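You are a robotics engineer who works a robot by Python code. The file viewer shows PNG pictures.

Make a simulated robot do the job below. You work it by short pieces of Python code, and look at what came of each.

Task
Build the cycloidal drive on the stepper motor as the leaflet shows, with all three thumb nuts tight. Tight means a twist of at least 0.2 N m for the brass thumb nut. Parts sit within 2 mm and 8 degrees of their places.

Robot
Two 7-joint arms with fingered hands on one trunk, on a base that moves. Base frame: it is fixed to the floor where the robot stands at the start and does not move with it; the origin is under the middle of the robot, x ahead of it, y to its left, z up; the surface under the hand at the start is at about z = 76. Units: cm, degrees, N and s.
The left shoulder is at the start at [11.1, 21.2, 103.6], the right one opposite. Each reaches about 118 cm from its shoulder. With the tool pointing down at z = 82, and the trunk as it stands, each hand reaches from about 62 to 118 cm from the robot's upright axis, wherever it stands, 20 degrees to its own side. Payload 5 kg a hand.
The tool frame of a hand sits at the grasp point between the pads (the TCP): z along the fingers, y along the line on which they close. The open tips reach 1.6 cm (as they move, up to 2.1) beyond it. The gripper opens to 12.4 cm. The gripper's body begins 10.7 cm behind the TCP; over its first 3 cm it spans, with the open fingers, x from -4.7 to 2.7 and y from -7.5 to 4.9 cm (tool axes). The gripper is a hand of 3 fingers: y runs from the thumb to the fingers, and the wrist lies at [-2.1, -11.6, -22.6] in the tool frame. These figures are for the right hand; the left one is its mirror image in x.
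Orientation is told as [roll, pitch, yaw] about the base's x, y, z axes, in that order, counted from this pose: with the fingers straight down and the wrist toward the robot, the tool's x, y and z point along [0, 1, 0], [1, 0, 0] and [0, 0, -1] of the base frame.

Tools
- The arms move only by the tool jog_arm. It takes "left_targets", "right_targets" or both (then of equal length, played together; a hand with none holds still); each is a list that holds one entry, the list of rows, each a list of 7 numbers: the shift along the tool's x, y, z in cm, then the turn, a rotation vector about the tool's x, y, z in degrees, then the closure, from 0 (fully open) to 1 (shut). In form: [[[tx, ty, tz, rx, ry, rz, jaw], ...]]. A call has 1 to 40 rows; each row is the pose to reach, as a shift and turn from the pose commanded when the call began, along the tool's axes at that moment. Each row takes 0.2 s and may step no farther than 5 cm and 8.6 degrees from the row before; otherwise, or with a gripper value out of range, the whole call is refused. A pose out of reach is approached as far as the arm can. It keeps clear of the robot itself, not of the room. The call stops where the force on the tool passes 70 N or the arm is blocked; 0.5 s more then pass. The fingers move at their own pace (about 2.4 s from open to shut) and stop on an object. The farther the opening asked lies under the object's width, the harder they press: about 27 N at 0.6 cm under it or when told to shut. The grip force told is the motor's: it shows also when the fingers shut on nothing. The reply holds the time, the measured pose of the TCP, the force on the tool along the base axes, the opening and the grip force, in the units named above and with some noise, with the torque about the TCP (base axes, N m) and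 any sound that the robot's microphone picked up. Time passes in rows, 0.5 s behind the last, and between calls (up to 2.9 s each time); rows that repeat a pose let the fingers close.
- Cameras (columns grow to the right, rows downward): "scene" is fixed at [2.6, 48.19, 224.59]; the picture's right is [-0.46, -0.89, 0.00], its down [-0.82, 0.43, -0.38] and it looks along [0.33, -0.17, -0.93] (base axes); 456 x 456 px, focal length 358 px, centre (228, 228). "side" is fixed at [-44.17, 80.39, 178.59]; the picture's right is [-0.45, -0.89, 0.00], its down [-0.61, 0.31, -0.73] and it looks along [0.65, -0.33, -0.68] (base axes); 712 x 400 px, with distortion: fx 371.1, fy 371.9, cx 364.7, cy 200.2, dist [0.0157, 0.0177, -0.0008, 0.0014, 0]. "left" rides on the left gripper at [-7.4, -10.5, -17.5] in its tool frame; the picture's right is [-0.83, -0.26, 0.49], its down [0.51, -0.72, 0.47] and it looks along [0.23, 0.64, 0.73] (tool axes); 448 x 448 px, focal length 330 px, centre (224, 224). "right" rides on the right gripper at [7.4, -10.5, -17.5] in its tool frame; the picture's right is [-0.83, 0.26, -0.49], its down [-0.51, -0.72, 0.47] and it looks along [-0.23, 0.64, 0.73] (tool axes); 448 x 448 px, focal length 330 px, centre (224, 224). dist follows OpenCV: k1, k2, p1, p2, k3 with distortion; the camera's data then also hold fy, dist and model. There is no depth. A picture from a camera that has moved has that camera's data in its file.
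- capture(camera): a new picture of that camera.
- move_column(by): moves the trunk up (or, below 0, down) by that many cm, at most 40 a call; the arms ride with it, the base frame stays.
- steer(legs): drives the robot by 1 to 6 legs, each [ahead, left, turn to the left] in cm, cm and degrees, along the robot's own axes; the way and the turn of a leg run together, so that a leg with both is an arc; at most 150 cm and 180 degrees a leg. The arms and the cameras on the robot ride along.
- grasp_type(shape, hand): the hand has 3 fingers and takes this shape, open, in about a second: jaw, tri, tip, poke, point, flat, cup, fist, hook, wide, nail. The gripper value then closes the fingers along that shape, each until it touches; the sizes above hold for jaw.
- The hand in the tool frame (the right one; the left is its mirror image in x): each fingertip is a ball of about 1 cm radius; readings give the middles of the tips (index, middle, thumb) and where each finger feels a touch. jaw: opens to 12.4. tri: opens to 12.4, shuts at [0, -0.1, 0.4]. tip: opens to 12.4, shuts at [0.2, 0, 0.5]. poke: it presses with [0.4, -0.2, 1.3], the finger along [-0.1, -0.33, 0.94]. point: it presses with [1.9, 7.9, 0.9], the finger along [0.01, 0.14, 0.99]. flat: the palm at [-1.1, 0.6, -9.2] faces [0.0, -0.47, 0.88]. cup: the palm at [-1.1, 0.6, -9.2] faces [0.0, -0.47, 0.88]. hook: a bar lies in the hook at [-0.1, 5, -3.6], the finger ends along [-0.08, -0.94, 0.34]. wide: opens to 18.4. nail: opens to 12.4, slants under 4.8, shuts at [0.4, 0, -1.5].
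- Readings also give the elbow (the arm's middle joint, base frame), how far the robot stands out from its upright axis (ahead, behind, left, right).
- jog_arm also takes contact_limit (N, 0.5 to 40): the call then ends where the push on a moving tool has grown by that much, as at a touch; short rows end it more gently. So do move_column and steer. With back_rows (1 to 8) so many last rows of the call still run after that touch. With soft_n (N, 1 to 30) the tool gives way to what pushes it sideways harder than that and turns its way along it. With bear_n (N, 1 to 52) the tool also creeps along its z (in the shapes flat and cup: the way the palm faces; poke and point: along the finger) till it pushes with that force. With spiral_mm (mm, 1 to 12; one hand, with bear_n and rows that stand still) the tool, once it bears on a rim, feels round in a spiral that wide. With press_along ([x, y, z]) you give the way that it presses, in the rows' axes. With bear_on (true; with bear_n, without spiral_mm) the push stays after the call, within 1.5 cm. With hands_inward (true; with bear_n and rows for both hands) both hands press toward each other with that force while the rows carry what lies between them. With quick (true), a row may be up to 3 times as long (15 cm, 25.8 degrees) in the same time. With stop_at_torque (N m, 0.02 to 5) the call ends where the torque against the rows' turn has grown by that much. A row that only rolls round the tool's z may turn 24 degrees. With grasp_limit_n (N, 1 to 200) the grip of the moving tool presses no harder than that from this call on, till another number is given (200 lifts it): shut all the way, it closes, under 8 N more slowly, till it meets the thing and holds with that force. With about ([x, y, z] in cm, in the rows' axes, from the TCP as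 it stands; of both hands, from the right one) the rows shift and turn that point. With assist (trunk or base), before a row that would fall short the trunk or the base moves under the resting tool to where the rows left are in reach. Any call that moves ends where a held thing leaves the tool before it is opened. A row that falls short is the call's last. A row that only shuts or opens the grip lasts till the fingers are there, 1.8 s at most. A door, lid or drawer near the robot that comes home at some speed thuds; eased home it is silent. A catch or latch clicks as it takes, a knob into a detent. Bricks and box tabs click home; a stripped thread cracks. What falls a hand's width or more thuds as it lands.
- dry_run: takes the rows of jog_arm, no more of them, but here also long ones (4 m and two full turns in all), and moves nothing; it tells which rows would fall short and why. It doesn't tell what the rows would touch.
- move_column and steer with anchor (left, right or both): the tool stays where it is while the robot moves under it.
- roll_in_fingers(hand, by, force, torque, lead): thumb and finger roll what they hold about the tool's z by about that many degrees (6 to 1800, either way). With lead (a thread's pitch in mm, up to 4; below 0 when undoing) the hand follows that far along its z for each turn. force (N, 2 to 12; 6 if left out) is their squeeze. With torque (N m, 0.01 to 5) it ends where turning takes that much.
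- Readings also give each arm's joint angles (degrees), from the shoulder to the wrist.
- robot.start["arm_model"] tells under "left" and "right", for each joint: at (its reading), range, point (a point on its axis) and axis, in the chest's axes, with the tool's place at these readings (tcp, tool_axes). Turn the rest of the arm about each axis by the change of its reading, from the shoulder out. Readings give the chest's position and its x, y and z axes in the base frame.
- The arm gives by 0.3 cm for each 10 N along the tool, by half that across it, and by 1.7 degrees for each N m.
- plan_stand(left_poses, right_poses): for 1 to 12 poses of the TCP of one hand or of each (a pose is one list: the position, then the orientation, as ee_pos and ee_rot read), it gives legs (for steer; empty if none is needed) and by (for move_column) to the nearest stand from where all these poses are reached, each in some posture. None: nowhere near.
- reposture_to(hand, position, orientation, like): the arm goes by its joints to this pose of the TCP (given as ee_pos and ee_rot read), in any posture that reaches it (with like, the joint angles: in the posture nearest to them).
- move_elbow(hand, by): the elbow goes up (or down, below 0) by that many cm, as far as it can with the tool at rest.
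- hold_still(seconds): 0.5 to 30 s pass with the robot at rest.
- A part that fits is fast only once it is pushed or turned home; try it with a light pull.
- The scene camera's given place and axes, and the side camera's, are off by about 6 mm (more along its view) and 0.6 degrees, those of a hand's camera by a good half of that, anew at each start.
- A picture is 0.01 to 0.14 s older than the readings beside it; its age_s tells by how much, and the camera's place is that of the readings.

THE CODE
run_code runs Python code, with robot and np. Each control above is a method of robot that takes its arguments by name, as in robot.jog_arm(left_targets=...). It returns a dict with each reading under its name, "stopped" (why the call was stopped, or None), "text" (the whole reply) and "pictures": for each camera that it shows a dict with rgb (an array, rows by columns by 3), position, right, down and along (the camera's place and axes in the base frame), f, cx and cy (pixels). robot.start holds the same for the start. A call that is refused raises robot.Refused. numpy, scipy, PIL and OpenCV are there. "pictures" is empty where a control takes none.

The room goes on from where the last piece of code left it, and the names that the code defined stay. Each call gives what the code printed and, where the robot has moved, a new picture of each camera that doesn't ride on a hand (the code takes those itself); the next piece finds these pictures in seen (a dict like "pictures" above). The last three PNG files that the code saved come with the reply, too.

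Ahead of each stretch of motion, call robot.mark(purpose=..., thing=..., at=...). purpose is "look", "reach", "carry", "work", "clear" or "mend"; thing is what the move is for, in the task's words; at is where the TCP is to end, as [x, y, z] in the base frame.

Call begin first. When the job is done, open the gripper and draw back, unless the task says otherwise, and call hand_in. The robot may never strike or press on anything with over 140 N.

Request:
begin()

```text
The code runs in /workdir/runs/start0.
time: 0.0
left_ee_pos: [50.17, 52.99, 107.06]
left_ee_rot: [0.0, 0.0, -0.1]
left_contact_force: [-0.2, -0.3, 0.0]
left_ft_torque: [0.01, 0.0, 0.01]
left_width: 12.35
left_gripper_force: 0.0
left_shape: jaw
left_fingertips: [[-0.95, 7.18, 0.45], [1.58, 7.13, 0.43], [-0.06, -7.23, 0.25]]
left_joint angles: [32.3, 78.3, 55.2, 122.4, 88.8, -104.0, 23.3]
left_elbow: [12.07, 68.59, 96.49]
right_ee_pos: [77.3, 2.3, 107.96]
right_ee_rot: [0.1, -0.1, 0.0]
right_contact_force: [0.2, 0.4, -1.1]
right_ft_torque: [0.01, 0.0, -0.01]
right_width: 12.39
right_gripper_force: 0.0
right_shape: jaw
right_fingertips: [[0.86, 7.09, 0.4], [-1.56, 7.21, 0.49], [-0.03, -7.13, 0.18]]
right_joint angles: [125.5, 18.5, -51.0, 100.2, 53.0, -115.2, 59.7]
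right_elbow: [57.48, -33.54, 103.47]
trunk travel left (down, up): [-22.5, 33.8]
robot x, y, heading: [0.06, -0.11, -0.1]
stands out: [86.8, 30.2, 76.7, 42.5]
chest position: [9.51, -0.01, 104.84]
chest axes: [[0.7808, 0.0, -0.6248], [0.0, 1.0, 0.0], [0.6248, 0.0, 0.7808]]
at 0 s; pictures: scene, side
```

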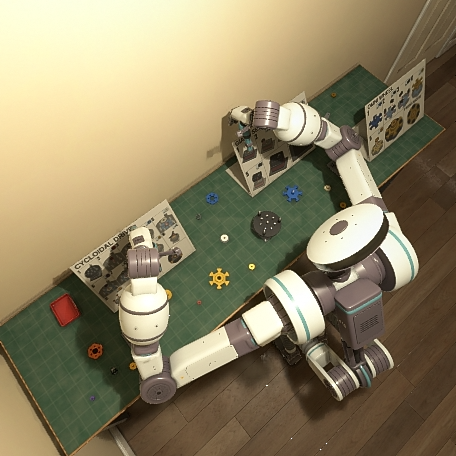

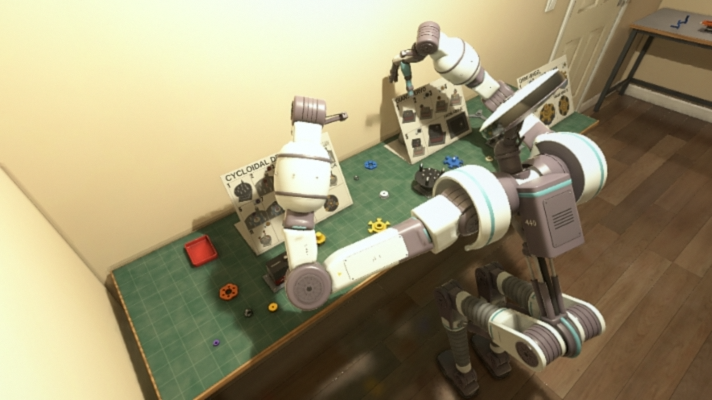

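```python
import numpy as np, cv2
from PIL import Image
print(robot.start.keys())
for k,v in robot.start.items():
    if k not in('pictures','text'): print(k, v)
def save(name, rgb, s=2, box=None):
    im=rgb
    if box is not None:
        x0,y0,x1,y1=box; im=im[y0:y1,x0:x1]
    im=cv2.resize(im,None,fx=s,fy=s,interpolation=cv2.INTER_CUBIC)
    Image.fromarray(im).save(name)
L=robot.capture(camera='left'); R=robot.capture(camera='right')
print(L.keys()); 
for k,v in L['pictures']['left'].items():
    if k!='rgb': print(k,v)
save('l.png',L['pictures']['left']['rgb'],2.5); save('r.png',R['pictures']['right']['rgb'],2.5)
save('s.png',robot.start['pictures']['scene']['rgb'],3)
```

```text
dict_keys(['stopped', 'text', 'time', 'left_ee_pos', 'left_ee_rot', 'left_contact_force', 'left_ft_torque', 'left_width', 'left_gripper_force', 'left_shape', 'left_fingertips', 'left_joint angles', 'left_elbow', 'right_ee_pos', 'right_ee_rot', 'right_contact_force', 'right_ft_torque', 'right_width', 'right_gripper_force', 'right_shape', 'right_fingertips', 'right_joint angles', 'right_elbow', 'trunk travel left (down, up)', 'robot x, y, heading', 'stands out', 'chest position', 'chest axes', 'pictures', 'arm_model'])
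stopped None
time 0.0
left_ee_pos [50.17, 52.99, 107.06]
left_ee_rot [0.0, 0.0, -0.1]
left_contact_force [-0.2, -0.3, 0.0]
left_ft_torque [0.01, 0.0, 0.01]
left_width 12.35
left_gripper_force 0.0
left_shape jaw
left_fingertips [[-0.95, 7.18, 0.45], [1.58, 7.13, 0.43], [-0.06, -7.23, 0.25]]
left_joint angles [32.3, 78.3, 55.2, 122.4, 88.8, -104.0, 23.3]
left_elbow [12.07, 68.59, 96.49]
right_ee_pos [77.3, 2.3, 107.96]
right_ee_rot [0.1, -0.1, 0.0]
right_contact_force [0.2, 0.4, -1.1]
right_ft_torque [0.01, 0.0, -0.01]
right_width 12.39
right_gripper_force 0.0
right_shape jaw
right_fingertips [[0.86, 7.09, 0.4], [-1.56, 7.21, 0.49], [-0.03, -7.13, 0.18]]
right_joint angles [125.5, 18.5, -51.0, 100.2, 53.0, -115.2, 59.7]
right_elbow [57.48, -33.54, 103.47]
trunk travel left (down, up) [-22.5, 33.8]
robot x, y, heading [0.06, -0.11, -0.1]
stands out [86.8, 30.2, 76.7, 42.5]
chest position [9.51, -0.01, 104.84]
chest axes [[0.7808, 0.0, -0.6248], [0.0, 1.0, 0.0], [0.6248, 0.0, 0.7808]]
arm_model {'left': {'at': [32.29, 78.31, 55.24, 122.39, 88.77, -104.0, 23.31], 'range': [[-66.0, 170.0], [-23.0, 147.0], [-147.0, 147.0], [2.0, 144.0], [-164.0, 164.0], [-115.0, 115.0], [-172.0, 172.0]], 'point': [[2.0, 12.79, 0.0], [2.0, 21.17, 0.0], [3.55, 35.23, -2.46], [7.37, 68.62, -4.66], [7.6, 66.48, 9.76], [7.18, 54.95, 37.49], [12.51, 54.95, 36.12]], 'axis': [[0.0, -1.0, 0.0], [0.8453, 0.0, 0.5342], [-0.1082, -0.9793, 0.1713], [0.9928, -0.1155, -0.0331], [0.0139, 0.384, -0.9232], [-0.0979, -0.9183, -0.3835], [-0.9689, 0.0, 0.2475]], 'slides': [False, False, False, False, False, False, False], 'tcp': [30.31, 52.81, 27.11], 'tool_axes': [[0.0, 1.0, 0.0], [0.7808, 0.0, 0.6248], [0.6248, 0.0, -0.7808]]}, 'right': {'at': [125.53, 18.5, -51.02, 100.18, 53.02, -115.17, 59.74], 'range': [[-66.0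, 170.0], [-23.0, 147.0], [-147.0, 147.0], [2.0, 144.0], [-164.0, 164.0], [-115.0, 115.0], [-172.0, 172.0]], 'point': [[2.0, -12.8, 0.0], [2.0, -21.17, 0.0], [13.08, -25.73, 7.91], [38.33, -33.7, 28.72], [36.73, -23.31, 38.82], [27.76, 0.16, 55.26], [33.09, 0.16, 53.9]], 'axis': [[0.0, -1.0, 0.0], [0.5812, 0.0, -0.8138], [0.7717, -0.3173, 0.5511], [-0.6142, -0.5966, 0.5166], [-0.2987, 0.7816, 0.5476], [0.2141, -0.5043, 0.8366], [0.9688, -0.0001, -0.248]], 'slides': [False, False, False, False, False, False, False], 'tcp': [50.89, 2.29, 44.88], 'tool_axes': [[0.0002, 1.0, 0.0003], [0.781, -0.0003, 0.6245], [0.6245, 0.0001, -0.781]]}}
dict_keys(['stopped', 'text', 'taken', 'pictures'])
position [ 39.56  45.35 124.58]
right [-0.261  -0.8313 -0.4909]
down [-0.7224  0.5054 -0.4719]
along [ 0.6404  0.2315 -0.7324]
f 329.6
cx 224.0
cy 224.0
age_s 0.037
at 0 s; pictures: l.png, r.png, s.png
```

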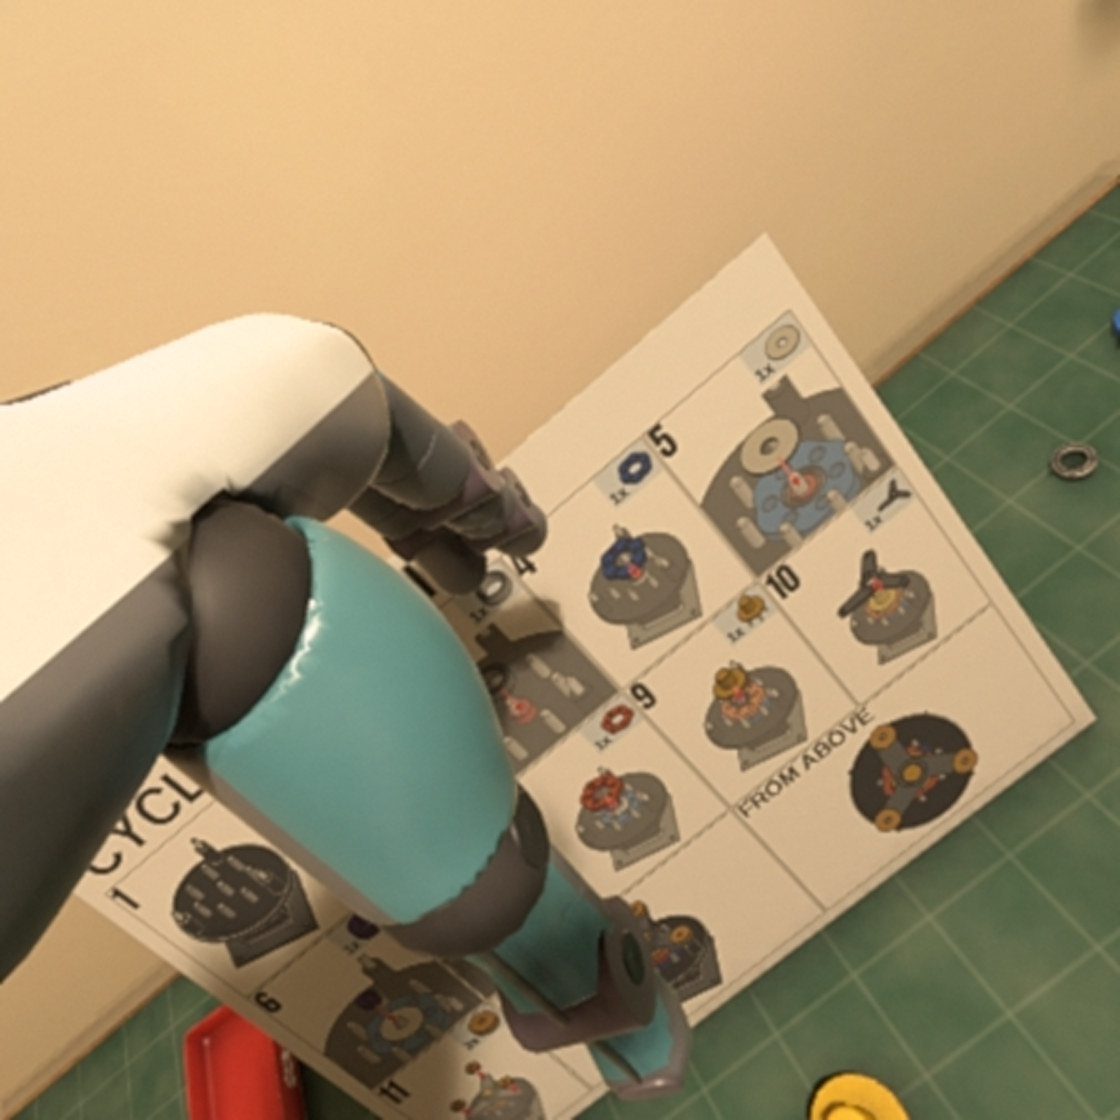

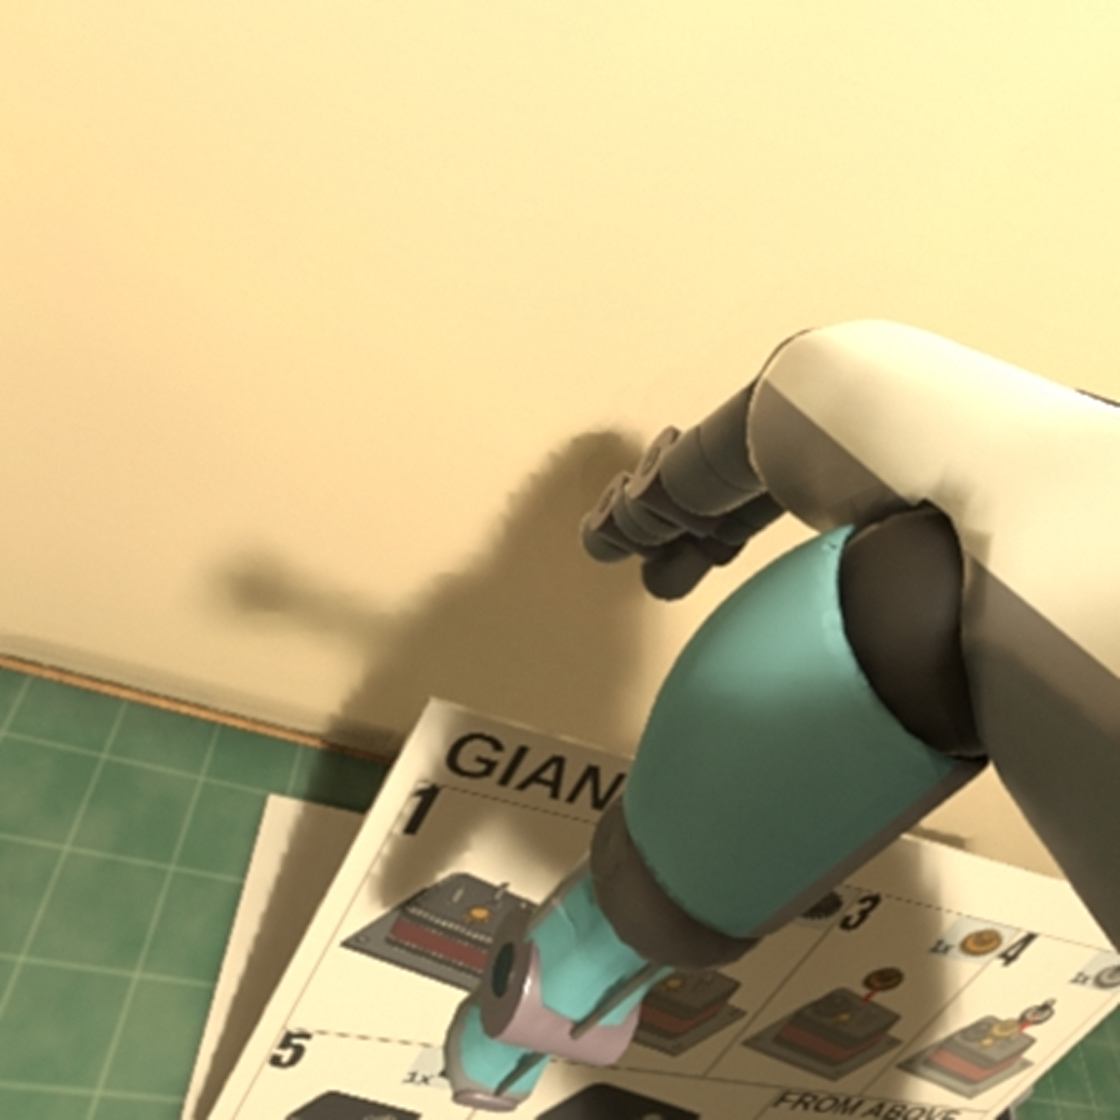

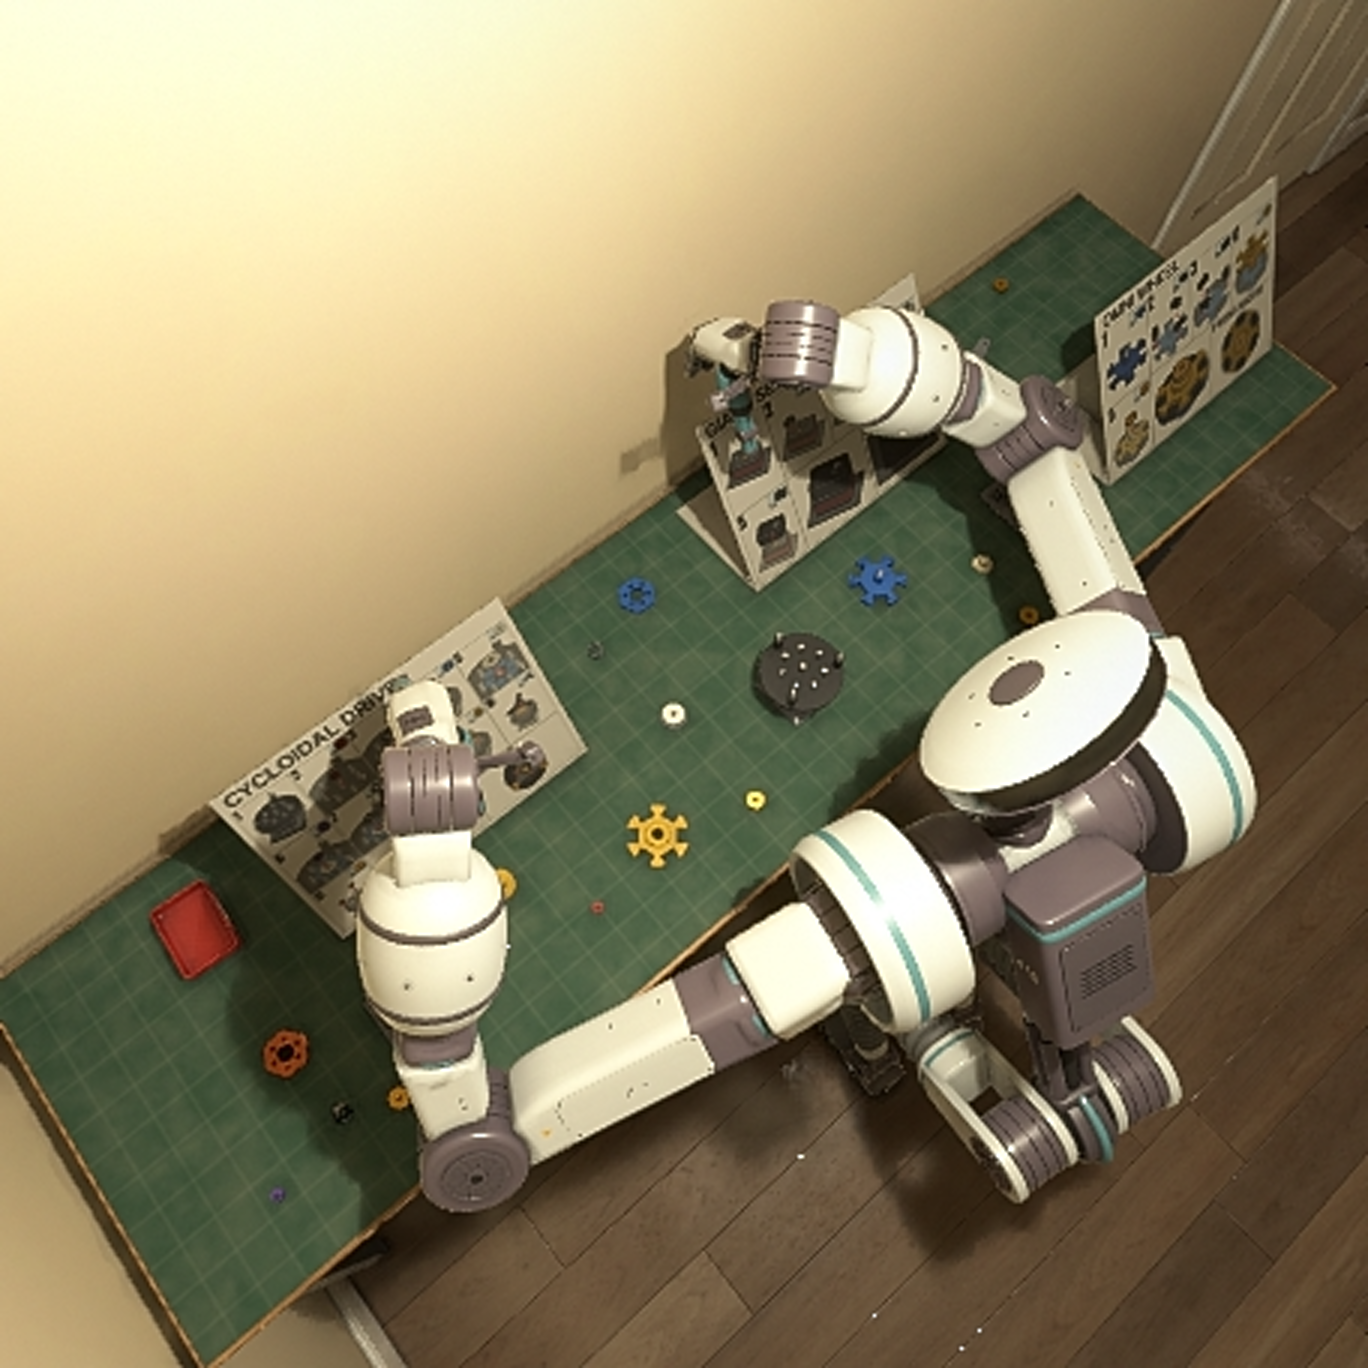

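```python
def cap(cam,n=6):
    ps=[robot.capture(camera=cam)['pictures'][cam] for i in range(n)]
    p=dict(ps[-1]); p['rgb']=np.mean([q['rgb'].astype(float) for q in ps],0).round().astype(np.uint8)
    for k in ('position','right','down','along'): p[k]=np.mean([np.array(q[k],float) for q in ps],0)
    return p
SC=cap('scene',12); SD=cap('side',12); L0=cap('left',12)
for p in (SC,SD): print({k:v for k,v in p.items() if k!='rgb'})
save('a.png',SD['rgb'],4,(90,110,420,400))
save('b.png',SD['rgb'],4,(320,40,640,260))
im=L0['rgb']
src=np.float32([[765,233],[1097,718],[75,885]])/2.5
save('c.png',np.ascontiguousarray(im),5,(180,90,448,400))
```

```text
{'position': array([  2.6 ,  48.19, 224.59]), 'right': array([-0.463 , -0.8864,  0.    ]), 'down': array([-0.8215,  0.4291, -0.3754]), 'along': array([ 0.3328, -0.1738, -0.9269]), 'f': 358.1, 'cx': 228.0, 'cy': 228.0, 'age_s': 0.04}
{'position': array([-44.17,  80.39, 178.59]), 'right': array([-0.4492, -0.8934,  0.    ]), 'down': array([-0.6099,  0.3067, -0.7308]), 'along': array([ 0.6529, -0.3283, -0.6826]), 'f': 371.1, 'cx': 364.7, 'cy': 200.2, 'fy': 371.9, 'dist': array([ 0.0157,  0.0177, -0.0008,  0.0014,  0.    ]), 'model': 'radial', 'age_s': 0.015}
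at 0 s; pictures: a.png, b.png, c.png
```

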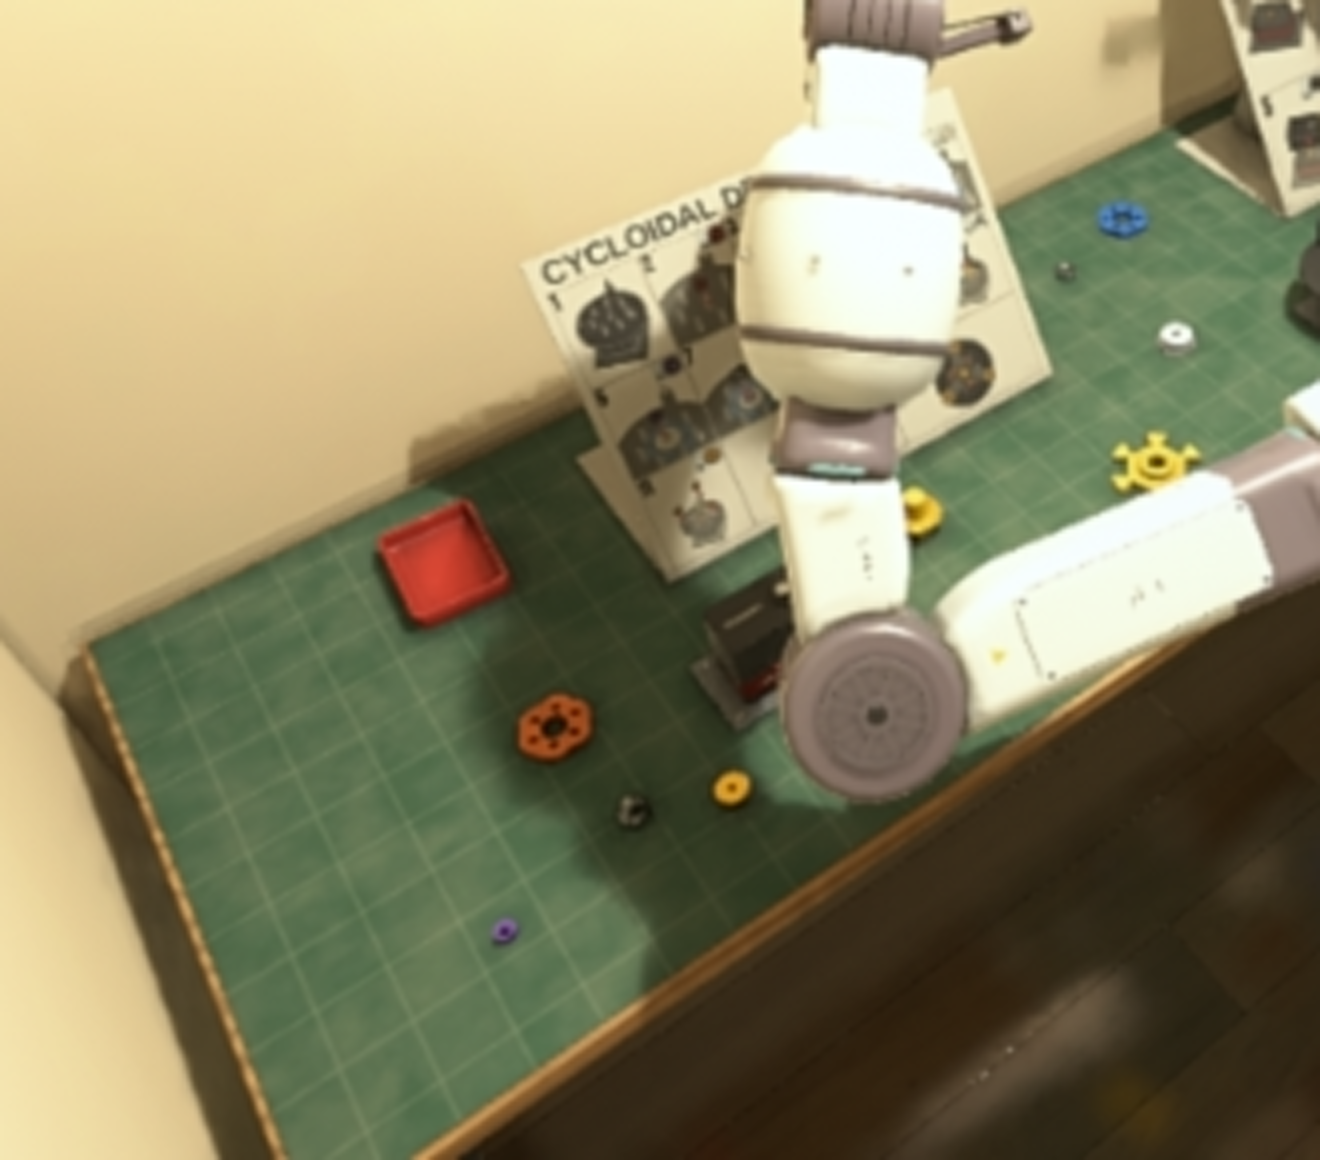

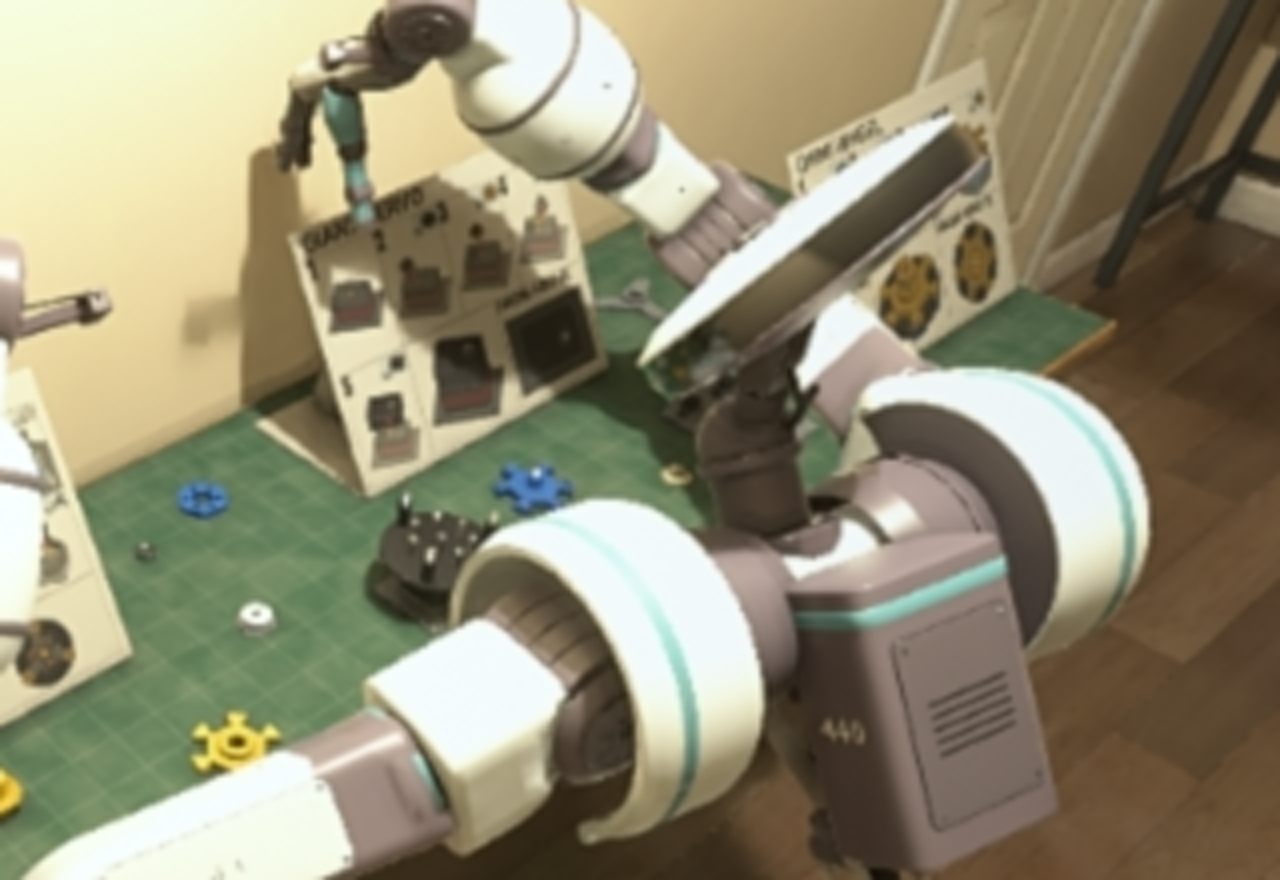

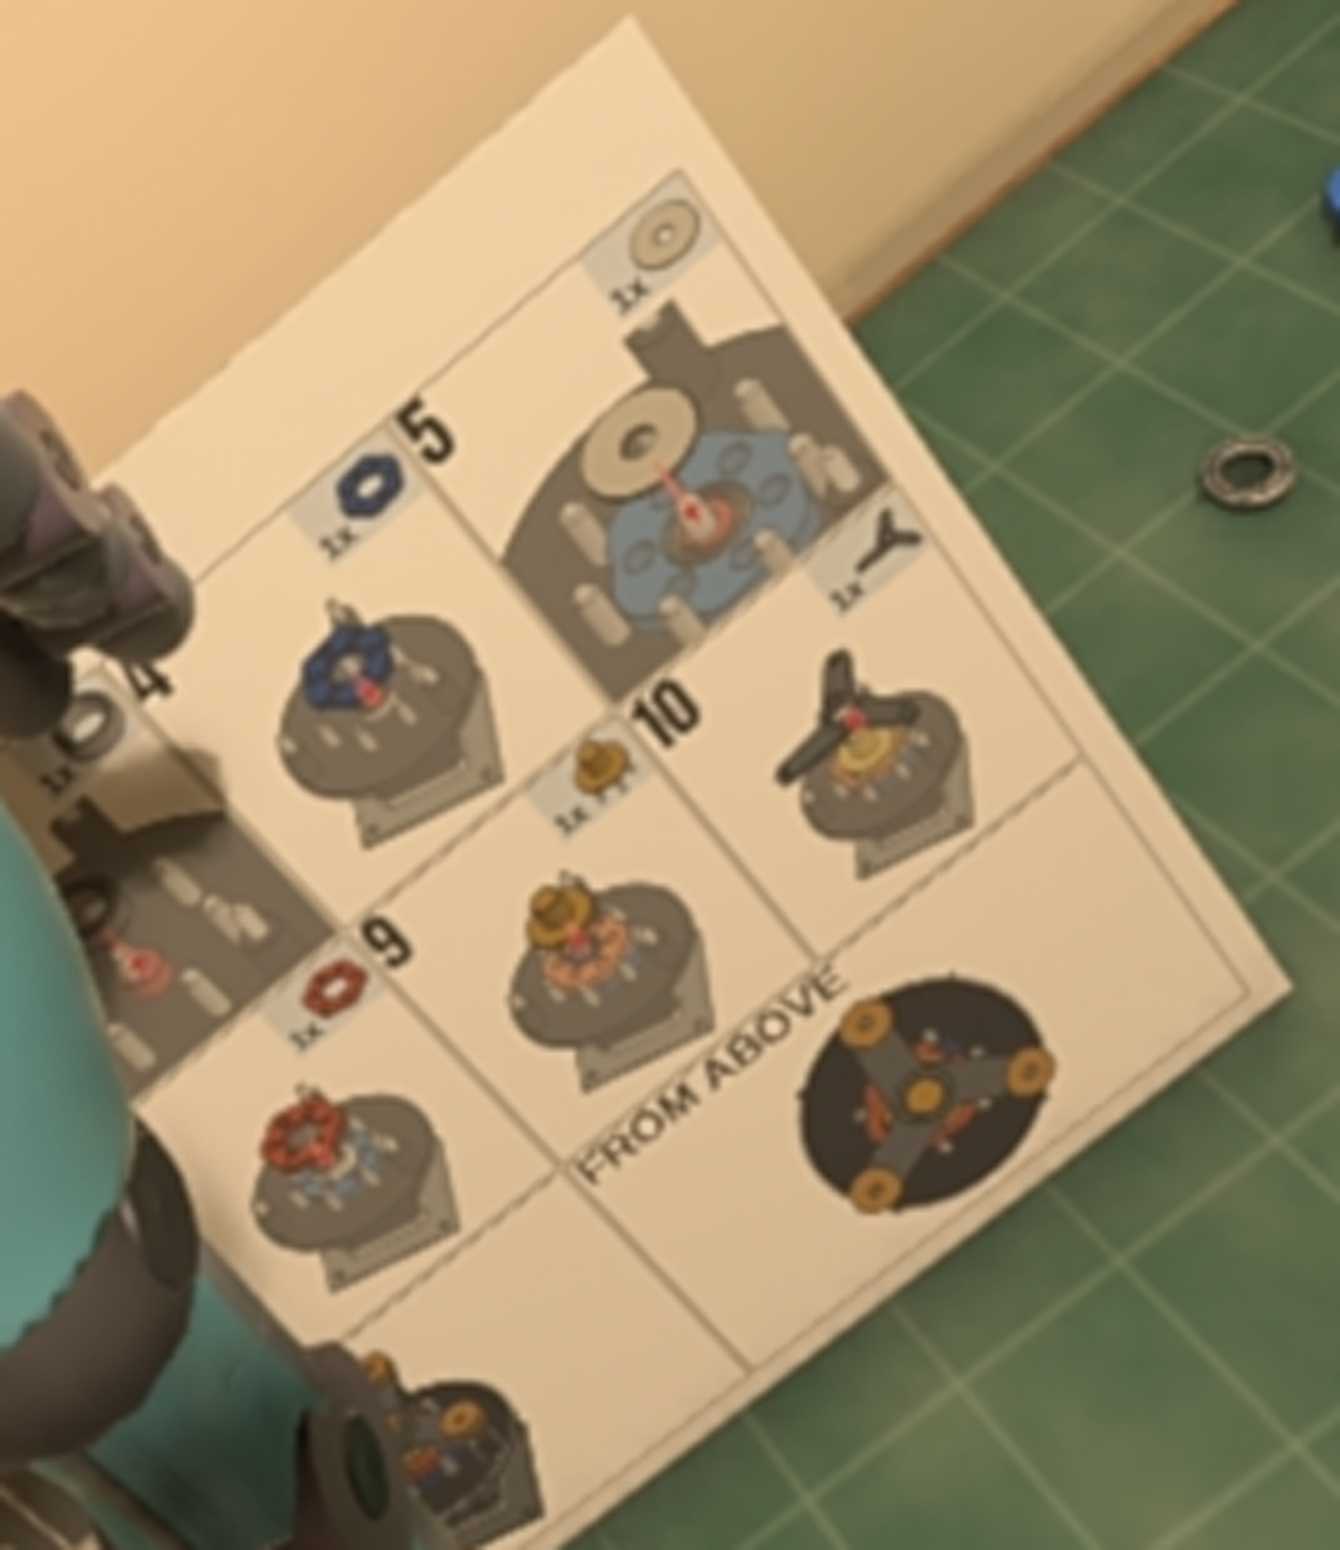

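```python
from scipy.spatial.transform import Rotation as Rot
def proj(p,X):
    X=np.asarray(X,float); d=X-np.array(p['position'])
    x=d@np.array(p['right']); y=d@np.array(p['down']); z=d@np.array(p['along'])
    x=x/z;y=y/z
    if 'dist' in p:
        k1,k2,p1,p2,k3=p['dist']; r2=x*x+y*y; g=1+k1*r2+k2*r2*r2+k3*r2**3
        x,y=x*g+2*p1*x*y+p2*(r2+2*x*x), y*g+p1*(r2+2*y*y)+2*p2*x*y
    return np.stack([p['cx']+p['f']*x, p['cy']+p.get('fy',p['f'])*y],-1)
def ray(p,u,v):
    x=(u-p['cx'])/p['f']; y=(v-p['cy'])/p.get('fy',p['f'])
    if 'dist' in p:
        x,y=cv2.undistortPoints(np.array([[[x,y]]],float),np.eye(3),np.array(p['dist']))[0,0]
    d=np.array(p['along'])+x*np.array(p['right'])+y*np.array(p['down'])
    return d/np.linalg.norm(d)
def onz(p,u,v,z):
    d=ray(p,u,v); o=np.array(p['position']); return o+d*(z-o[2])/d[2]
def ortho(p,z,x0,x1,y0,y1,s,grid=5,name=None,gain=1.0,marks=None,gamma=1.0):
    # picture: up = +x, left = +y ; pixel coords are continuous (0..W), so centre of pixel i is i+.5
    H=int((x1-x0)*s);W=int((y1-y0)*s)
    xs=x1-(np.arange(H)+.5)/s; ys=y1-(np.arange(W)+.5)/s
    X=np.stack([np.repeat(xs[:,None],W,1),np.repeat(ys[None],H,0),np.full((H,W),z)],-1)
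    uv=(proj(p,X)-0.5).astype(np.float32)
    im=cv2.remap(p['rgb'],uv[...,0],uv[...,1],cv2.INTER_CUBIC)
    im=np.clip(255*(im/255.*gain)**gamma,0,255).astype(np.uint8)
    if grid:
        for x in np.arange(np.ceil(x0/grid)*grid,x1,grid):
            r=int((x1-x)*s); cv2.line(im,(0,r),(10,r),(255,255,255),1); cv2.line(im,(W-10,r),(W,r),(255,255,255),1); cv2.putText(im,'%g'%x,(12,r+4),0,0.4,(255,255,0),1)
        for y in np.arange(np.ceil(y0/grid)*grid,y1,grid):
            c=int((y1-y)*s); cv2.line(im,(c,0),(c,10),(255,255,255),1);cv2.line(im,(c,H-10),(c,H),(255,255,255),1); cv2.putText(im,'%g'%y,(c-8,22),0,0.4,(255,255,0),1)
    if marks:
        for m in marks:
            c=((y1-m[1])*s-.5,(x1-m[0])*s-.5)
            if len(m)>2 and m[2]>0: cv2.circle(im,(int(c[0]*16),int(c[1]*16)),int(m[2]*s*16),(255,0,255),1,cv2.LINE_AA,4)
            else: cv2.drawMarker(im,(int(round(c[0])),int(round(c[1]))),(255,0,255),cv2.MARKER_CROSS,8,1)
    if name: Image.fromarray(im).save(name)
    return im
ortho(SC,76,15,100,-100,120,7,10,'a.png')
ortho(SD,76,15,100,-100,120,7,10,'b.png')
for n,(u,v) in dict(motor=(798,675),blue=(636,595),brg=(596,650),white=(673,714),ynut=(755,800),red=(597,907),hub=(503,884),orange=(285,1053),dark=(343,1111),nut2=(399,1098),purple=(277,1194),x1=(982,564),x2=(1029,615),x3=(1000,285),tray=(195,930)).items():
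    print(n,onz(SC,u/3,v/3,76.5).round(1))
```

```text
motor [49.2  4.7 76.5]
blue [72.3 20.1 76.5]
brg [66.8 29.6 76.5]
white [52.3 24.1 76.5]
ynut [35.3 19.7 76.5]
red [32.  46.3 76.5]
hub [40.9 56.4 76.5]
orange [33.8 90.7 76.5]
dark [23.7 86.5 76.5]
nut2 [21.8 79.5 76.5]
purple [18.4 97.2 76.5]
x1 [ 52.2 -30.1  76.5]
x2 [ 41.5 -31.5  76.5]
x3 [ 97.  -63.5  76.5]
tray [54.6 96.1 76.5]
at 0 s; pictures: a.png, b.png
```

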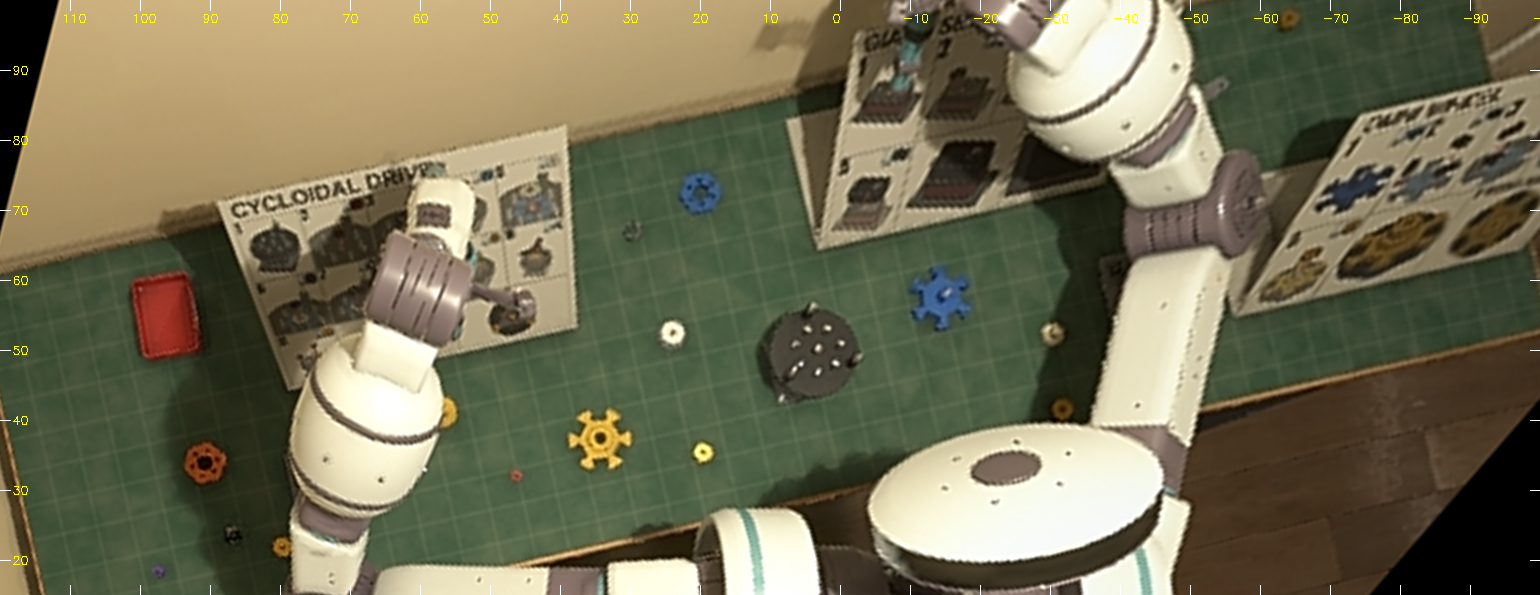

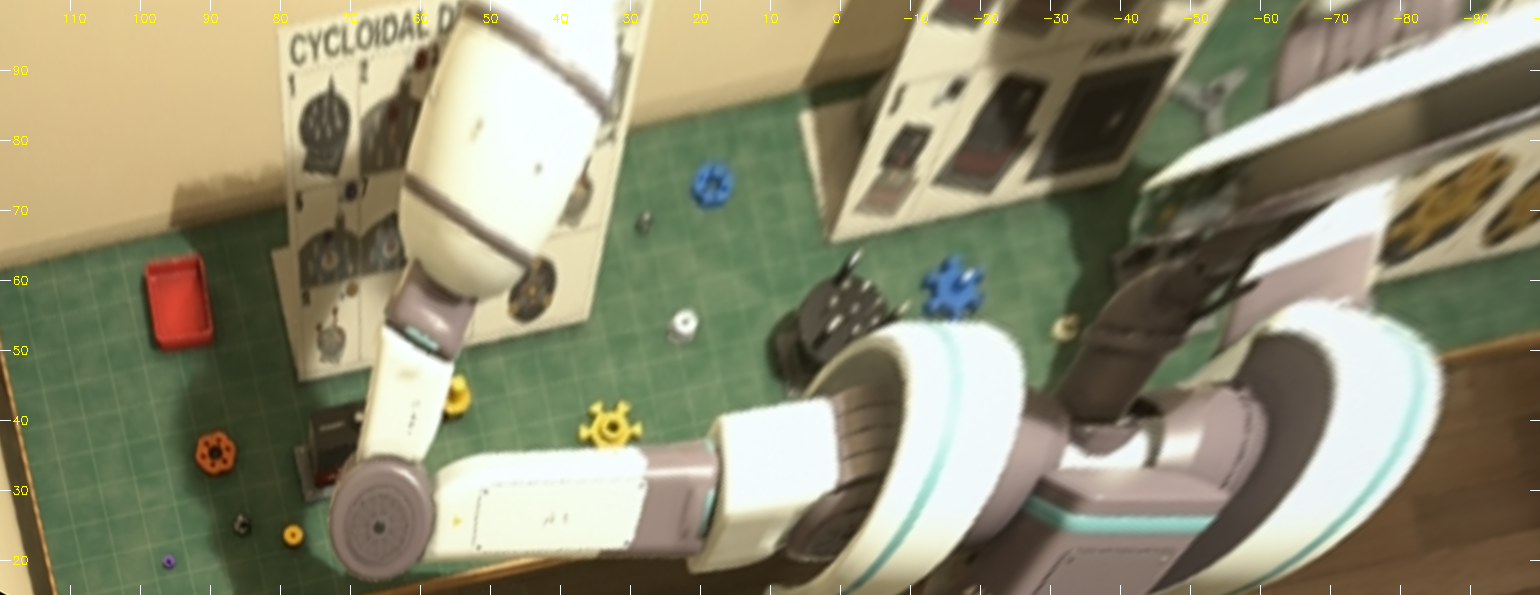

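```python
from scipy.optimize import least_squares
AM=robot.start['arm_model']
R0=np.array([[0,1,0],[1,0,0],[0,0,-1]],float).T
def Rrpy(r): return Rot.from_euler('xyz',r,degrees=True).as_matrix()@R0
def rpy(R): return Rot.from_matrix(R@R0.T).as_euler('xyz',degrees=True)
def rotv(a,t):
    K=np.array([[0,-a[2],a[1]],[a[2],0,-a[0]],[-a[1],a[0],0]]); return np.eye(3)+np.sin(t)*K+(1-np.cos(t))*K@K
def fk(hand,q,cp,ca,full=False):
    m=AM[hand]; R=np.eye(3); t=np.zeros(3); pts=[];axs=[]
    for i in range(7):
        a=np.array(m['axis'][i]);a=a/np.linalg.norm(a); p=np.array(m['point'][i])
        pts.append(R@p+t); axs.append(R@a)
        Ri=rotv(a,np.radians(q[i]-m['at'][i])); t=t+R@(p-Ri@p); R=R@Ri
    C=np.array(ca).T
    P=np.array(cp)+C@(R@np.array(m['tcp'])+t); RR=C@R@np.array(m['tool_axes']).T
    if full: return P,RR,np.array(cp)+np.array(pts)@C.T,np.array(axs)@C.T
    return P,RR
def ik(hand,P,R,q0,cp,ca,margin=3,it=60):
    rg=np.array(AM[hand]['range']); lo=rg[:,0]+margin; hi=rg[:,1]-margin; q=np.clip(np.array(q0,float),lo,hi)
    for k in range(it):
        p,r,pts,axs=fk(hand,q,cp,ca,True)
        e=np.r_[P-p,30*Rot.from_matrix(R@r.T).as_rotvec()]
        if np.linalg.norm(e)<0.05: break
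        J=np.r_[np.cross(axs,p-pts).T,30*axs.T]
        en=np.linalg.norm(e); ee=e*min(1,12/en)
        act=np.ones(7)
        for _ in range(3):
            Jw=J*act; dq=np.degrees(Jw.T@np.linalg.solve(Jw@Jw.T+4*np.eye(6),ee))
            bad=((q+dq<lo)&(q<=lo+1e-6))|((q+dq>hi)&(q>=hi-1e-6))
            if not bad.any(): break
            act[bad]=0
        q=np.clip(q+dq,lo,hi)
    return q,np.linalg.norm(e)
S=robot.start
for h in('left','right'): 
    p,r=fk(h,S[h+'_joint angles'],S['chest position'],S['chest axes']); print(p.round(2),rpy(r).round(1))
def tri(obs):
    A=np.zeros((3,3));b=np.zeros(3)
    for p,u,v in obs:
        d=ray(p,u,v);M=np.eye(3)-np.outer(d,d);A+=M;b+=M@np.array(p['position'])
    return np.linalg.solve(A,b)
print('leaflet TR',tri([(SC,500/3,597/3),(L0,765/2.5,233/2.5),(SD,90+948/4,110+88/4)]))
print('leaflet BR',tri([(SC,587/3,750/3),(L0,1097/2.5,718/2.5),(SD,90+1053/4,110+372/4)]))
print('leaflet TL',tri([(SC,208/3,805/3),(SD,90+520/4,110+263/4)]))
print('leaflet BL',tri([(SC,345/3,937/3),(SD,90+668/4,110+580/4)]))
print('brg',tri([(SC,596/3,650/3),(L0,180+1247/5,90+472/5)]), onz(L0,180+1247/5,90+472/5,76.3))
print('motor',tri([(SC,802/3,666/3),(SD,320+441/4,40+538/4)]))
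print(robot.plan_stand(left_poses=[[48,5,84,0,0,0],[48,5,84,0,0,-40],[32,46,77,0,0,0],[67,30,77,0,0,0],[18,97,77,0,0,30]]))
print(robot.plan_stand(left_poses=[[48,5,84,0,0,0],[32,46,77,0,0,0],[67,30,77,0,0,0]]))
```

```text
[ 50.11  52.78 107.04] [-0.  0. -0.]
[ 77.28   2.27 108.07] [-0.  0.  0.]
leaflet TR [ 67.25972725  40.0792193  103.20257254]
leaflet BR [52.6460012  37.13103821 78.2831627 ]
leaflet TL [ 57.57673542  80.79817657 104.46391619]
leaflet BL [43.42908693 77.61795275 78.93873983]
brg [64.49978457 30.16637815 81.48247746] [67.32643925 28.26986902 76.3       ]
motor [47.19729376  5.66819079 85.01490874]
{'stopped': None, 'text': 'legs: [[-7.5, 0.0, 0.0]]\nby: 10.0', 'legs': [[-7.5, 0.0, 0.0]], 'by': 10.0, 'pictures': {}}
{'stopped': None, 'text': 'legs: []\nby: 20.0', 'legs': [], 'by': 20.0, 'pictures': {}}
at 0 s; pictures: scene, side
```

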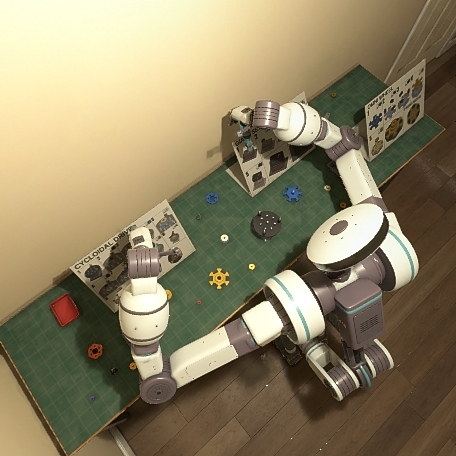

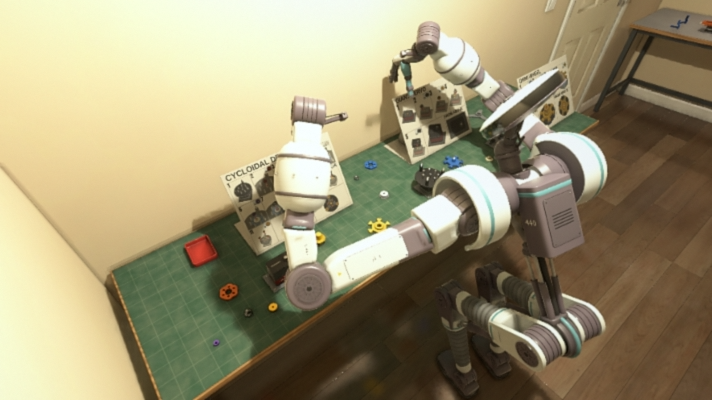

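```python
def chest(h,pitch):
    a=np.radians(pitch); return [9.5*pitch/38.7,0,104.8+h],[[np.cos(a),0,-np.sin(a)],[0,1,0],[np.sin(a),0,np.cos(a)]]
def yawrange(hand,P,cp,ca,q0):
    out=''
    q=np.array(q0,float)
    res={}
    qs,e=ik(hand,np.array(P,float),Rrpy([0,0,0]),q,cp,ca,it=100)
    for sg in (1,-1):
        q=qs.copy()
        for y in range(0,181,15):
            q,e=ik(hand,np.array(P,float),Rrpy([0,0,sg*y]),q,cp,ca); res[sg*y]=e<0.2
    return ''.join('#' if res[y] else ('0' if y==0 else '.') for y in range(-180,181,15))
for h,pt in((0,38.7),(20,25),(30,10)):
    cp,ca=chest(h,pt); print('h',h)
    for x in (45,55,65,75,85):
        print(x,'  '.join(yawrange('left',[x,y,84],cp,ca,S['left_joint angles']) for y in(-30,-10,10,30,60)))
```

```text
h 0
45 ............0............  ............0............  ######......0............  ########....0............  ....###############......
55 ............0............  ............0............  ##########..0..#.........  ###########.0....##......  ...################...##.
65 ............0............  ............0............  .###############.........  ####################.....  .#######################.
75 ............0............  ............0............  ...############..........  #####################....  ..######################.
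85 ............0............  ............0............  ......########...........  ...################......  ......#################..
h 20
45 ............0............  ............0............  #########...0...#........  ##########..0.....#......  #########################
55 ............0............  ............0............  .##############..........  ###################......  #########################
65 ............0............  ............0............  ...############..........  ####################.....  .########################
75 ............0............  ............0............  .....#########...........  ####################....#  ..######################.
85 ............0............  ............0............  .........###0............  ......###########........  ........##############...
h 30
45 ............0............  ################.........  ##################.......  ####################.....  #########################
55 ............0............  #################........  ##################.......  ####################.....  #########################
65 ............0............  ............0............  ###################......  #####################....  .########################
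75 ............0............  ............0............  ###################......  #########################  .......#################.
85 ............0............  ............0............  .....################....  .....#################...  ..........##########.....
at 0 s; pictures: none, as the robot has not moved
```

```python
for h in ('left','right'):
    p,r,pts,axs=fk(h,np.zeros(7),[0,0,0],np.eye(3),True); print(pts.round(2),axs.round(3),p.round(2),r.round(3))
```

```text
[[  2.    12.79   0.  ]
 [  2.    21.17   0.  ]
 [  2.    21.17 -14.36]
 [  5.59  21.16 -47.85]
 [  2.    21.16 -61.98]
 [  2.    21.17 -92.01]
 [  1.99  21.16 -97.51]] [[ 0. -1.  0.]
 [ 1.  0.  0.]
 [ 0. -0.  1.]
 [-0. -1.  0.]
 [ 0. -0.  1.]
 [-0. -1.  0.]
 [ 0.  0.  1.]] [  -2.33   19.02 -116.99] [[ 0.     0.799 -0.602]
 [ 1.    -0.    -0.   ]
 [-0.    -0.602 -0.799]]
[[  2.   -12.8    0.  ]
 [  2.   -21.17   0.  ]
 [  2.   -21.17 -14.36]
 [  5.6  -21.17 -47.84]
 [  2.01 -21.17 -61.97]
 [  2.01 -21.17 -92.  ]
 [  2.01 -21.17 -97.5 ]] [[ 0. -1.  0.]
 [-1.  0. -0.]
 [ 0. -0. -1.]
 [-0. -1. -0.]
 [ 0. -0. -1.]
 [-0. -1.  0.]
 [ 0. -0. -1.]] [  -2.31  -19.04 -116.98] [[-0.     0.799 -0.602]
 [ 1.     0.    -0.   ]
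 [-0.    -0.602 -0.799]]
at 0 s; pictures: none, as the robot has not moved
```

```python
Z={h:fk(h,np.zeros(7),[0,0,0],np.eye(3),True) for h in('left','right')}
def allik(hand,P,R,cp,ca,n=72,margin=2):
    p0,r0,pts,axs=Z[hand]; C=np.array(ca).T
    Pc=C.T@(np.array(P,float)-cp); Rc=C.T@R
    Sh=pts[1];E=pts[3].copy();W0=pts[5]; E[1]=Sh[1]
    W=Pc+Rc@r0.T@(W0-p0); d=np.linalg.norm(W-Sh)
    qq=np.arange(10,144.01,0.1); v=W0-E; t=np.radians(qq)
    w=np.stack([v[0]*np.cos(t)-v[2]*np.sin(t),0*t,v[0]*np.sin(t)+v[2]*np.cos(t)],1)+E-Sh
    dd=np.linalg.norm(w,axis=1)
    if d>dd.max() or d<dd.min(): return np.zeros((0,7))
    i=np.argmin(abs(dd-d)); q4=qq[i]; a=w[i]/dd[i]; b=(W-Sh)/d
    ax=np.cross(a,b); Ra=Rot.from_rotvec(ax/np.linalg.norm(ax)*np.arccos(a@b))
    R3=Rot.from_rotvec(np.outer(np.linspace(0,2*np.pi,n,endpoint=False),b))*Ra
    sg=1 if hand=='left' else -1
    e=R3.as_euler('YXZ',degrees=True)
    R4=Rot.from_rotvec([0,-np.radians(q4),0])
    Rw=(R3*R4).inv()*Rot.from_matrix(Rc@r0.T); f=Rw.as_euler('ZYZ',degrees=True)
    wr=lambda x:(x+180)%360-180
    out=[]
    for ee in (e,np.c_[e[:,0]+180,180-e[:,1],e[:,2]+180]):
        for ff in (f,np.c_[f[:,0]+180,-f[:,1],f[:,2]+180]):
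            out.append(wr(np.c_[-ee[:,0],sg*ee[:,1],sg*ee[:,2],np.full(n,q4),sg*ff[:,0],-ff[:,1],sg*ff[:,2]]))
    Q=np.concatenate(out); rg=np.array(AM[hand]['range'])
    return Q[((Q>=rg[:,0]+margin)&(Q<=rg[:,1]-margin)).all(1)]
Q=allik('left',S['left_ee_pos'],Rrpy([0,0,0]),S['chest position'],S['chest axes']); print(Q.round(0)[::3]); print(fk('left',Q[0],S['chest position'],S['chest axes']))
def yr(hand,P,cp,ca):
    s=''
    for y in range(-180,181,15):
        Q=allik(hand,P,Rrpy([0,0,y]),cp,ca); Q=Q[Q[:,5]<0]
        s+=('#' if y else 'O') if len(Q) else ('.' if y else 'o')
    return s
for h,pt in((0,38.7),(20,25),(30,10)):
    cp,ca=chest(h,pt); print('h',h)
    for x in (45,55,65,75,85):
        print(x,'  '.join(yr('left',[x,y,84],cp,ca) for y in(-30,-10,10,30,60)))
```

```text
[[  55.   73.   38.  122.   84. -112.   22.]
 [   9.   80.   75.  122.   91.  -99.   23.]
 [ -56.   77.  131.  122.   97.  -85.   22.]
 [ 158.  -14.   77.  122.  -89. -103. -107.]
 [  55.   73.   38.  122.  -96.  112. -158.]
 [   9.   80.   75.  122.  -89.   99. -157.]
 [ -56.   77.  131.  122.  -83.   85. -158.]
 [ 158.  -14.   77.  122.   91.  103.   73.]
 [ 164.   99.  -82.  122.   93.  -94.   23.]
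 [ 112.  106.  -40.  122.  100.  -81.   21.]
 [  92.  117.  -30.  122.  107.  -68.   18.]
 [  81.  128.  -28.  122.  116.  -55.   12.]
 [  72.  139.  -30.  122.  129.  -44.    3.]
 [ 140.  101.  -62.  122.  -85.   90. -157.]
 [ 104.  110.  -35.  122.  -78.   77. -160.]
 [  88.  120.  -28.  122.  -70.   63. -163.]]
(array([ 50.19188332,  53.02510882, 107.07943432]), array([[-2.05345663e-04,  1.00002366e+00,  3.38201274e-05],
       [ 9.99999975e-01,  2.05342708e-04,  8.73495258e-05],
       [ 8.73425794e-05,  3.38380634e-05, -1.00002368e+00]]))
h 0
45 ############O###...######  ########....o###.########  ######......o.....#######  ########....o.......#####  ############O############
55 ############O####..######  ############O####.#######  ##########..o..###.######  ###########.o....##..####  ############O############
65 ############O#####....###  ############O######.#####  ############O######.#####  ############O#######.####  ############O############
75 .###########O####........  ############O#######.####  ############O############  ############O########.###  ############O############
85 ....########O###.........  .###########O########....  ############O#########.##  ############O############  ......######O###########.
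h 20
45 ############O###...######  ############O###.########  #########...o..##########  ###########.o.....#######  ############O############
55 ############O####..######  ############O####..######  ############O####..######  ############O######..####  ############O############
65 ############O#####......#  ############O######.#####  ############O######.#####  ############O#######..###  ############O############
75 ...#########O####........  ############O#######.####  ############O#######.####  ############O########..##  ############O############
85 ......######O##..........  ...#########O#######.....  ############O#########.##  ############O############  ........####O#########...
h 30
45 ############O####..######  ############O####.#######  ############O############  ############O############  ############O############
55 ############O#####.....##  ############O#####.######  ############O#####.######  ############O#######.####  ############O############
65 ..##########O####........  ############O######..####  ############O######..####  ############O########.###  ############O############
75 .....#######O###.........  .###########O########....  ############O########.###  ############O############  .......#####O###########.
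85 ........####O#...........  ......######O#####.......  .....#######O########....  .....#######O#########...  ..........##O#######.....
at 0 s; pictures: none, as the robot has not moved
```

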